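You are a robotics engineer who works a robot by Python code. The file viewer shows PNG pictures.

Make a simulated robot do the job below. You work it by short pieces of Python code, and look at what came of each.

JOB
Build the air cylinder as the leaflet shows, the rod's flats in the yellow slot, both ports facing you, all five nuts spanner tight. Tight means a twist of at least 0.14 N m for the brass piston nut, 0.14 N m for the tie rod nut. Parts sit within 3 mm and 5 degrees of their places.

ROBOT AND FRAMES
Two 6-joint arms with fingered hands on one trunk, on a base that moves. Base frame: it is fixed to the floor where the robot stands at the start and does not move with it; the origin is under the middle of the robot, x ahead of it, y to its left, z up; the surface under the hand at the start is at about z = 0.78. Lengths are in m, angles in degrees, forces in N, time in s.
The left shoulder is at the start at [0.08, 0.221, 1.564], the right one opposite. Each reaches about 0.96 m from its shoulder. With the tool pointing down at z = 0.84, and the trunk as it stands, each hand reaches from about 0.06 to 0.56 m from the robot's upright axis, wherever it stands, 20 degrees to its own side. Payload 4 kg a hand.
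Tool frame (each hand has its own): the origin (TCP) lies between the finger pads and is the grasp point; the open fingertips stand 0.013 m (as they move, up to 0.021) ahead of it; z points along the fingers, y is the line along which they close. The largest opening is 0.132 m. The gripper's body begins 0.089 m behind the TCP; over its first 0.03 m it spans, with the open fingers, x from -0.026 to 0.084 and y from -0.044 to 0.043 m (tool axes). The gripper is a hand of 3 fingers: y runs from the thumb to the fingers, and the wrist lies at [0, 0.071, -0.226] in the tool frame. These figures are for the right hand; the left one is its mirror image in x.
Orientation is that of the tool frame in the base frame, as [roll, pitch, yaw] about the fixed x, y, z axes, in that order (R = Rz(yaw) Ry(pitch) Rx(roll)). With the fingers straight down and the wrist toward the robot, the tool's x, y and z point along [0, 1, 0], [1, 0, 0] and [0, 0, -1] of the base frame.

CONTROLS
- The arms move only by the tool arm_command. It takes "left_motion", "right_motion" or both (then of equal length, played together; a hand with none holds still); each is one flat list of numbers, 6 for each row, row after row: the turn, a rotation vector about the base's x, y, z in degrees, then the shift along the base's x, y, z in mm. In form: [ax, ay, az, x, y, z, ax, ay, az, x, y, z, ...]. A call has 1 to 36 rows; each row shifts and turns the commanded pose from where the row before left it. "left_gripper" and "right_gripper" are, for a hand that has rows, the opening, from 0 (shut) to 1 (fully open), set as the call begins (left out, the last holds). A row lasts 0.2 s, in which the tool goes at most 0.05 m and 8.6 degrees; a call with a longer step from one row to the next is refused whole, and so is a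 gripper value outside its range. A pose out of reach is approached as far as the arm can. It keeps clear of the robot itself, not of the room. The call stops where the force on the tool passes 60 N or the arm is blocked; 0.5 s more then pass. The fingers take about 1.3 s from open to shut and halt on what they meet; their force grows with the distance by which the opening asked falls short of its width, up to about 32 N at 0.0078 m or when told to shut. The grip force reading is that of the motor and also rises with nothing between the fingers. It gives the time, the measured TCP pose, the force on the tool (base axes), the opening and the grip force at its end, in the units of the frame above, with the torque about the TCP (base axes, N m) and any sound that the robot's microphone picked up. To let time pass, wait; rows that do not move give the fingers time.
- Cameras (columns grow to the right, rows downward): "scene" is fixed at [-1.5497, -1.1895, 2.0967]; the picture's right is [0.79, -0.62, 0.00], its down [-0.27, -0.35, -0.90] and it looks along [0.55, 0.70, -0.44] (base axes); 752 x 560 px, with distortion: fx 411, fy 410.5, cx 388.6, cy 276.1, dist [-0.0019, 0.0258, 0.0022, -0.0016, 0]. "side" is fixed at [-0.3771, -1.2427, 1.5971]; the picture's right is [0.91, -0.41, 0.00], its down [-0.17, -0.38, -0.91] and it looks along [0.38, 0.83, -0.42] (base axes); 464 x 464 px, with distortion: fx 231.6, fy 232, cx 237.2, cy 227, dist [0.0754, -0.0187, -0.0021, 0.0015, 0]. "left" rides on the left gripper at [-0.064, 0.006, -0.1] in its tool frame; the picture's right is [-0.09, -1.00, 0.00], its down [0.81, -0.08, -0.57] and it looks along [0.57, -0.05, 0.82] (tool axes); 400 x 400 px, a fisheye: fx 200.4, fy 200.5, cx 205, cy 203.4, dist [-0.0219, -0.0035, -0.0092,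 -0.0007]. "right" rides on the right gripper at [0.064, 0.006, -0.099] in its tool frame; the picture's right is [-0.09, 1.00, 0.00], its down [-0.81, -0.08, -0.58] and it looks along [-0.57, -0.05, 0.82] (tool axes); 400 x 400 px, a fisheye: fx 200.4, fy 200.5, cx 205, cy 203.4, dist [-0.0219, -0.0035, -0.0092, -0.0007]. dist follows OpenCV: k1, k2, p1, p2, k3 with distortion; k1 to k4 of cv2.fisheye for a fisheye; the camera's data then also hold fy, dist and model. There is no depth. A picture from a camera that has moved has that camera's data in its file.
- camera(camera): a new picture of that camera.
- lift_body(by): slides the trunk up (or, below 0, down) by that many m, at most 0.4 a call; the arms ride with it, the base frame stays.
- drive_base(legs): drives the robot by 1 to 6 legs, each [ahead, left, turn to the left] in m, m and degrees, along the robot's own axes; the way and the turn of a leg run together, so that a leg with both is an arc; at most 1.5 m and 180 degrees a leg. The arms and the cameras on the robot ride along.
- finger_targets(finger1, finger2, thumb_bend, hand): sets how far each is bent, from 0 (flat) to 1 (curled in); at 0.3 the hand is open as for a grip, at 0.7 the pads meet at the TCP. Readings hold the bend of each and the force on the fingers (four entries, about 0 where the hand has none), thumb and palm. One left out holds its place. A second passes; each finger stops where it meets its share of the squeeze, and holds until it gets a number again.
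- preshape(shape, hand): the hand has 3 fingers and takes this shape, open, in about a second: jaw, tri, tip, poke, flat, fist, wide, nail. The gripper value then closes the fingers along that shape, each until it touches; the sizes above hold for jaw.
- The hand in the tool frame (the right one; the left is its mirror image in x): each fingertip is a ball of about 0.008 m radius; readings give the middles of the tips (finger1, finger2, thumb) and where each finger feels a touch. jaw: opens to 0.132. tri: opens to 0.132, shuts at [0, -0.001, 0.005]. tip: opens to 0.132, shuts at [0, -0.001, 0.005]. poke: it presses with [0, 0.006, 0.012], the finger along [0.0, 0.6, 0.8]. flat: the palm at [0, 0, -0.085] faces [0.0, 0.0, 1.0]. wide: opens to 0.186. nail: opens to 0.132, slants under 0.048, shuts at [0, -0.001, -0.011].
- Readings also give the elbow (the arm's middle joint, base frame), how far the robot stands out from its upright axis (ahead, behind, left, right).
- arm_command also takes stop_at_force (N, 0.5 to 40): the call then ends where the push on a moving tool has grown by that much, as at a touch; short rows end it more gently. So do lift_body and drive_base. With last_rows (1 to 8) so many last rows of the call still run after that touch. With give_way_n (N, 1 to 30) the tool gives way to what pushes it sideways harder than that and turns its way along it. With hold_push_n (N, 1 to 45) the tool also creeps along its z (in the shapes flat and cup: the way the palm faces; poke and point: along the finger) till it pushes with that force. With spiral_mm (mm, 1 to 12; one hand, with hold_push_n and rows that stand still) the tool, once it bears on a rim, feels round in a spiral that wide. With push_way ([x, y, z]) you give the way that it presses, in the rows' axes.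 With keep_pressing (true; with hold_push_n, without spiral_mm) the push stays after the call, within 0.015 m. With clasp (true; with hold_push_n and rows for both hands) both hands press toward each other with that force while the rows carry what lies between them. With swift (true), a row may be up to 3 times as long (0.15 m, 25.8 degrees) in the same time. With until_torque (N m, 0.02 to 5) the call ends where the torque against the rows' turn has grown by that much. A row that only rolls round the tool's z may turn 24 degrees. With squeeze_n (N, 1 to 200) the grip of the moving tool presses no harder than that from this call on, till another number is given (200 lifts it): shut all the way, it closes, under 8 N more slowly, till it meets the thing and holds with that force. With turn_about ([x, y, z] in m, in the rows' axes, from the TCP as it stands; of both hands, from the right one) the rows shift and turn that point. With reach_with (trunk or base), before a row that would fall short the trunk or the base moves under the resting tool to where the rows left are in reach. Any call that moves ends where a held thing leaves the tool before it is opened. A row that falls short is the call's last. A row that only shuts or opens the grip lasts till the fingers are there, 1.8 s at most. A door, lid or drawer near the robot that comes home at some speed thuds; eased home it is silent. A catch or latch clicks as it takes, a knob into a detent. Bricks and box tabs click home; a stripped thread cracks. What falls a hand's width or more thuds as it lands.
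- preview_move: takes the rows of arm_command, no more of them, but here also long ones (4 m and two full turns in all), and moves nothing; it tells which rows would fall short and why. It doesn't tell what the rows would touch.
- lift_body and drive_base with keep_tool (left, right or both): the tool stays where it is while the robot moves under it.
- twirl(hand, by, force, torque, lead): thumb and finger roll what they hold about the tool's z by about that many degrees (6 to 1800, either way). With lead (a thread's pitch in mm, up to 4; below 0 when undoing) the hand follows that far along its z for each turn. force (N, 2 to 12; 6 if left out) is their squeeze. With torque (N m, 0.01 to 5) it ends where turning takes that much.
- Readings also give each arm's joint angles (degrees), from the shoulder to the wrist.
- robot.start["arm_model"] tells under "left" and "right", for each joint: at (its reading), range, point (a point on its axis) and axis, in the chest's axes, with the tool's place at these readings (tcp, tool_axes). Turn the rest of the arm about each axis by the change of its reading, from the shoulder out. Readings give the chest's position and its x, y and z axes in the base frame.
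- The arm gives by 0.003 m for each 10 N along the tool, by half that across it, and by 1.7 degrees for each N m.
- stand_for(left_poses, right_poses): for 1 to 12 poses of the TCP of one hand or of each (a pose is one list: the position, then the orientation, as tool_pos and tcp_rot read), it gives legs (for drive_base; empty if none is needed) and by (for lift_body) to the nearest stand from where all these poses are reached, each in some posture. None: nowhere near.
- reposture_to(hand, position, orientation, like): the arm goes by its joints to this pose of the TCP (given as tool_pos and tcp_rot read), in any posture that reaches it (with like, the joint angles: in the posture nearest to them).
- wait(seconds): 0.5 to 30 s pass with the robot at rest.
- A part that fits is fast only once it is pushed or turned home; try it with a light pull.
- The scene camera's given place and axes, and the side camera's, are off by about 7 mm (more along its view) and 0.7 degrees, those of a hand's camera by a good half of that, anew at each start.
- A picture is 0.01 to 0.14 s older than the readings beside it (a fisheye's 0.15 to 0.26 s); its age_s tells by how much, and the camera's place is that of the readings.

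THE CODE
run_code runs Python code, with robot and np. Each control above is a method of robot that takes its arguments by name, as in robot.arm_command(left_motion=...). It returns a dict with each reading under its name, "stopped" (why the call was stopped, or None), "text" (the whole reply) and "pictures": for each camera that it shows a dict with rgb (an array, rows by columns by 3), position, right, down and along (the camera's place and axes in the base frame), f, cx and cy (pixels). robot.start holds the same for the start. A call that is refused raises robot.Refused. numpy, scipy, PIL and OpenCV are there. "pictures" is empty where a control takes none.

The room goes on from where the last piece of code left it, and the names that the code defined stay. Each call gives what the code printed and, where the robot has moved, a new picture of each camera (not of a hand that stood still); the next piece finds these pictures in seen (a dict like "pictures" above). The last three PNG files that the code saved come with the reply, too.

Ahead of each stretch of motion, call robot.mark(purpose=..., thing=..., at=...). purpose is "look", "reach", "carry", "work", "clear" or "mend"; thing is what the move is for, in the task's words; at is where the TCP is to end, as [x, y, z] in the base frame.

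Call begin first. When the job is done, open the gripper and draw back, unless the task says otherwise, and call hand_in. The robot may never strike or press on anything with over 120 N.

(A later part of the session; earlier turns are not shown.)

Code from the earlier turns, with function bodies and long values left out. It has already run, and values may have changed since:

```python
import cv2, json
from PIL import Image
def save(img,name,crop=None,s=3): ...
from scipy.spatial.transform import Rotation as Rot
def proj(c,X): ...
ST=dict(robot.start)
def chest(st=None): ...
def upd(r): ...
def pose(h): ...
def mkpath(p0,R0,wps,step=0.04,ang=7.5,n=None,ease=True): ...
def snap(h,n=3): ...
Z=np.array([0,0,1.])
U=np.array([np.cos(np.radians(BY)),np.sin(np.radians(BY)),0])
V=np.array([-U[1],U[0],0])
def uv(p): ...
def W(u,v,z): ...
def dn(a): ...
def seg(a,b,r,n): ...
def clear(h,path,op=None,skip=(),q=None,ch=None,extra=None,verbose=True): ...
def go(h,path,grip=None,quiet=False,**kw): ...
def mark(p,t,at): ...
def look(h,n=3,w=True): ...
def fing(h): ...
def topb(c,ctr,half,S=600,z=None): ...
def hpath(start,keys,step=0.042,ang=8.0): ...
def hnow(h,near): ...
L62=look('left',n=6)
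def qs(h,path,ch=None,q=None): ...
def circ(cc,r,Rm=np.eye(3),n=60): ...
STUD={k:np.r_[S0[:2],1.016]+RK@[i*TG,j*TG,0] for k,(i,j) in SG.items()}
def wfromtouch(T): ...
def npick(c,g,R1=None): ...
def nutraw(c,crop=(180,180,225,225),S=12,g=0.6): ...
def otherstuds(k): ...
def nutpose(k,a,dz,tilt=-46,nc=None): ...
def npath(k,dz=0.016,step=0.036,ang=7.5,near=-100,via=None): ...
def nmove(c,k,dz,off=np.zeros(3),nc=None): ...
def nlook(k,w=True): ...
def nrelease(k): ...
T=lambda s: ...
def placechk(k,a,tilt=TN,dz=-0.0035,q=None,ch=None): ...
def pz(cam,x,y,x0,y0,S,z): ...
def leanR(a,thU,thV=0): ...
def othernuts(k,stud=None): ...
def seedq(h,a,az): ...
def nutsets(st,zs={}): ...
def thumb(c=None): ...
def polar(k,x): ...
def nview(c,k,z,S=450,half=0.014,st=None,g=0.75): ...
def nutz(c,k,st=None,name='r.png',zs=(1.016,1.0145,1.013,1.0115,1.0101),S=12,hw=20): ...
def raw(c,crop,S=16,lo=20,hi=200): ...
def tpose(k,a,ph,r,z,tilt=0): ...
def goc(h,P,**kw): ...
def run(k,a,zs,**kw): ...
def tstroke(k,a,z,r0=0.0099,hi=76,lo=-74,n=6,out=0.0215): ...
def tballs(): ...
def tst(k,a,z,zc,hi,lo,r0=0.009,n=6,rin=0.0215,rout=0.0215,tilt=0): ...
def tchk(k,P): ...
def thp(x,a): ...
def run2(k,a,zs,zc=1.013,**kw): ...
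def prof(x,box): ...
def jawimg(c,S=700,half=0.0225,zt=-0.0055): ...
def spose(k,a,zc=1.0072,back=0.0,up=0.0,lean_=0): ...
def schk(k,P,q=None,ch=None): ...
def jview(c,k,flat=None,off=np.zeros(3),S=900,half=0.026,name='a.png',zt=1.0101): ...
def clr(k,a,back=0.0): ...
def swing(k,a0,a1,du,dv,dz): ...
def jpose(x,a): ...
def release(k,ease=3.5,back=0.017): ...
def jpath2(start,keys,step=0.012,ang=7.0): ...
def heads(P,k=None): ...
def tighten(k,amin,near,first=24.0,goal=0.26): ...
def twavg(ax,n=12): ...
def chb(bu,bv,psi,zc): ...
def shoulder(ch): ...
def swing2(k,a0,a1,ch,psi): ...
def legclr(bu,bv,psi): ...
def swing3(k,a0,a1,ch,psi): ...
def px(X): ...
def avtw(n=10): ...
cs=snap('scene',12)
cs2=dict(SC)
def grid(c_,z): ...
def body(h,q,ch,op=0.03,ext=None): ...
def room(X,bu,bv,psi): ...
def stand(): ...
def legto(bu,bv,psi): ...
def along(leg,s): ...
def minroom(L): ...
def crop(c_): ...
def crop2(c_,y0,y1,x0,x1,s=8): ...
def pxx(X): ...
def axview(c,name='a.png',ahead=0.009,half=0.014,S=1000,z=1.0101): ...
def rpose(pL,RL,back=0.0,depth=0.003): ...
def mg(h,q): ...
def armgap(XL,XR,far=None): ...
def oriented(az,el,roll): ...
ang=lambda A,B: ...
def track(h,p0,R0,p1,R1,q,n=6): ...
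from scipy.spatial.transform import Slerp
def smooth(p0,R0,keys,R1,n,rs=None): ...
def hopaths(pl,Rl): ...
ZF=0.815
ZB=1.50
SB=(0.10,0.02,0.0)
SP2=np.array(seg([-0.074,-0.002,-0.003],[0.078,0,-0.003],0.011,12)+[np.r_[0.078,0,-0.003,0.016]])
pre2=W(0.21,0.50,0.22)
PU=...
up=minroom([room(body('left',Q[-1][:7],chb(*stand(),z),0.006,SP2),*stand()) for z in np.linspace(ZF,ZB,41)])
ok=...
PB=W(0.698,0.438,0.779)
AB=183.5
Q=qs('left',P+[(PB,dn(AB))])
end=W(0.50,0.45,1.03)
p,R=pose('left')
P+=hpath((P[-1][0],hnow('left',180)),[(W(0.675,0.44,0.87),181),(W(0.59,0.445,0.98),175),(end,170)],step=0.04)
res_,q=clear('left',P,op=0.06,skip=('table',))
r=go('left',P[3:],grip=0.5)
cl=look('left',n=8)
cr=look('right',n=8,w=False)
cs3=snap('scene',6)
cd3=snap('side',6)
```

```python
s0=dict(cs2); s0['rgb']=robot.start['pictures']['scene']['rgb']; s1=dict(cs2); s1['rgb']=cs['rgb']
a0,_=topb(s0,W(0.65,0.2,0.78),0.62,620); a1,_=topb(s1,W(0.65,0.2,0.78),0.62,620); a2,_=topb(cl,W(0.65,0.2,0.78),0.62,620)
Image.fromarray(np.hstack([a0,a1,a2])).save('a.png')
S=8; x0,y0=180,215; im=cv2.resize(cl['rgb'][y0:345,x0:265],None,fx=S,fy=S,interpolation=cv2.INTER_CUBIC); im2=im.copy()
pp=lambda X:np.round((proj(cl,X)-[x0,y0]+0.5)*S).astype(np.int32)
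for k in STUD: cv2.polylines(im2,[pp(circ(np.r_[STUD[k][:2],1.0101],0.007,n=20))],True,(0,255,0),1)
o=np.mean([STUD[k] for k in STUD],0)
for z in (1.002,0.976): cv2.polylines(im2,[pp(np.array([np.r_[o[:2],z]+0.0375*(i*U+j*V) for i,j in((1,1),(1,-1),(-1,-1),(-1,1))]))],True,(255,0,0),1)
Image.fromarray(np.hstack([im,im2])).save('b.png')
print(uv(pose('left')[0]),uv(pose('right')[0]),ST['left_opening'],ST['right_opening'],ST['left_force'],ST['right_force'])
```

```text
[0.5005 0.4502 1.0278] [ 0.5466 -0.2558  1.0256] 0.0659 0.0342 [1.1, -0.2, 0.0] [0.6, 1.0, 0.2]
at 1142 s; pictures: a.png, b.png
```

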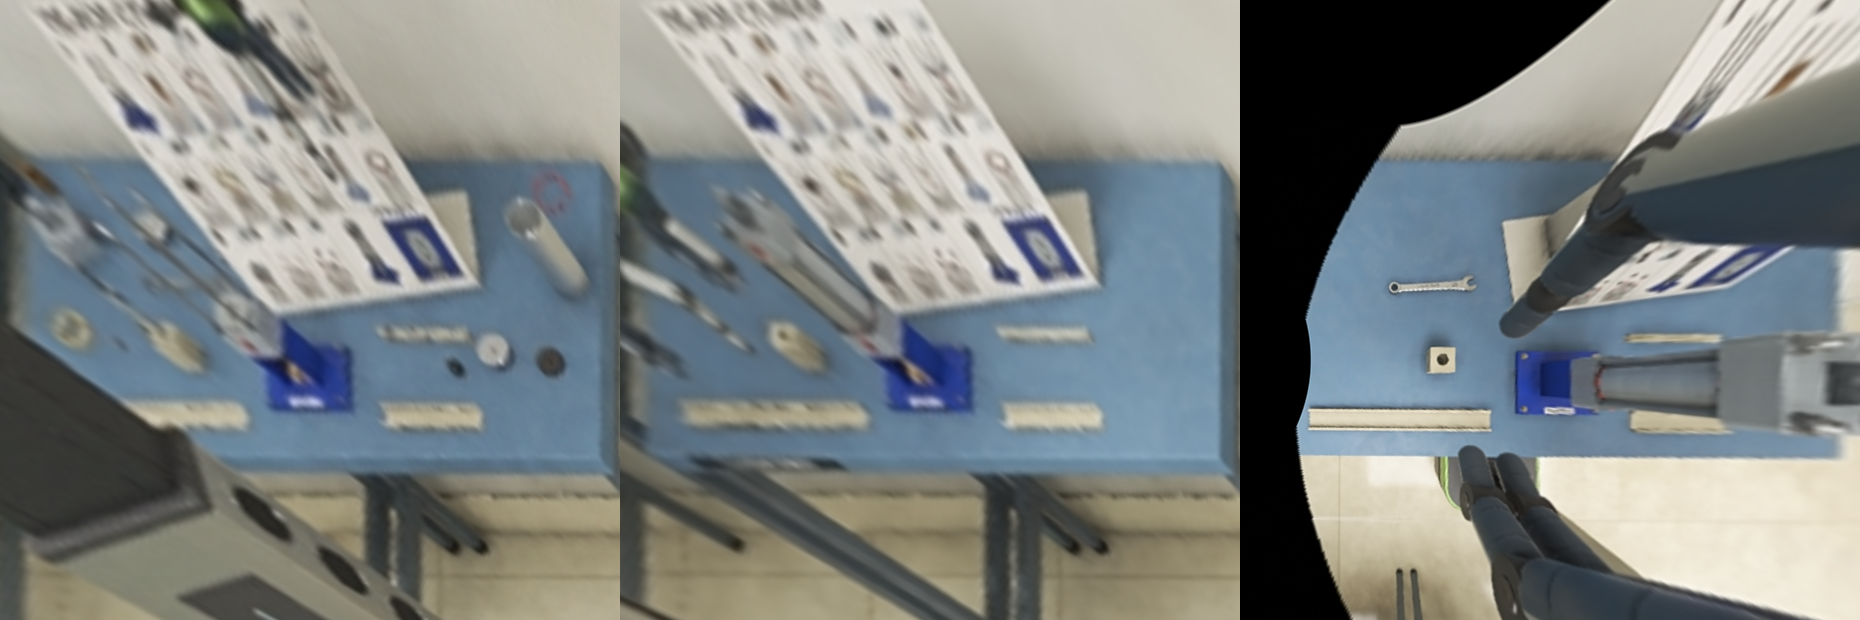

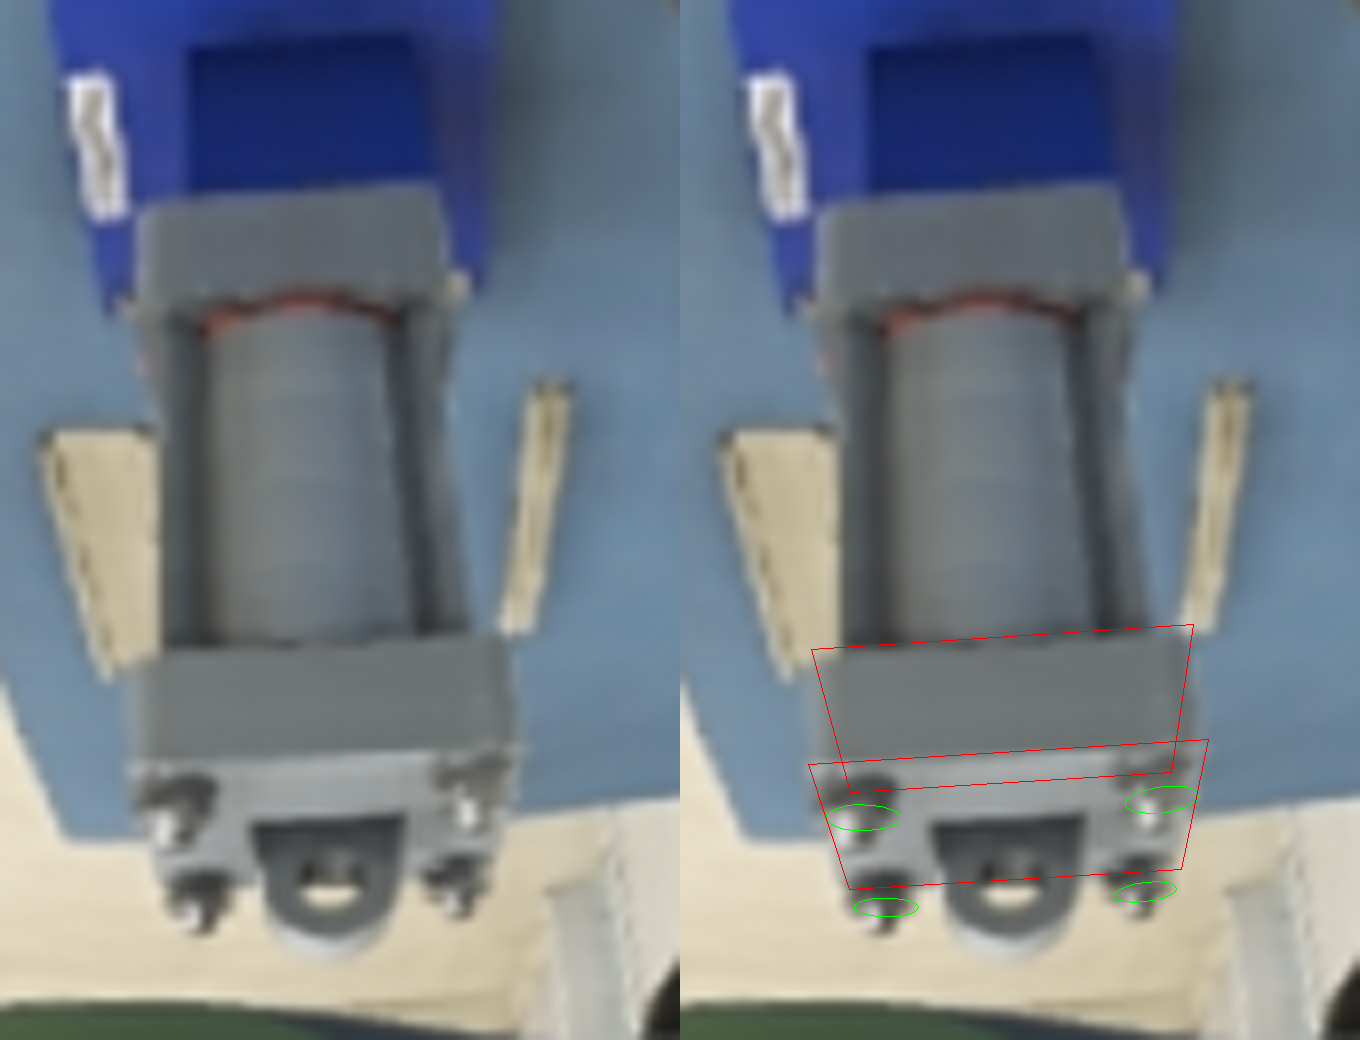

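Request:
hand_in()

```text
Handed in.
```

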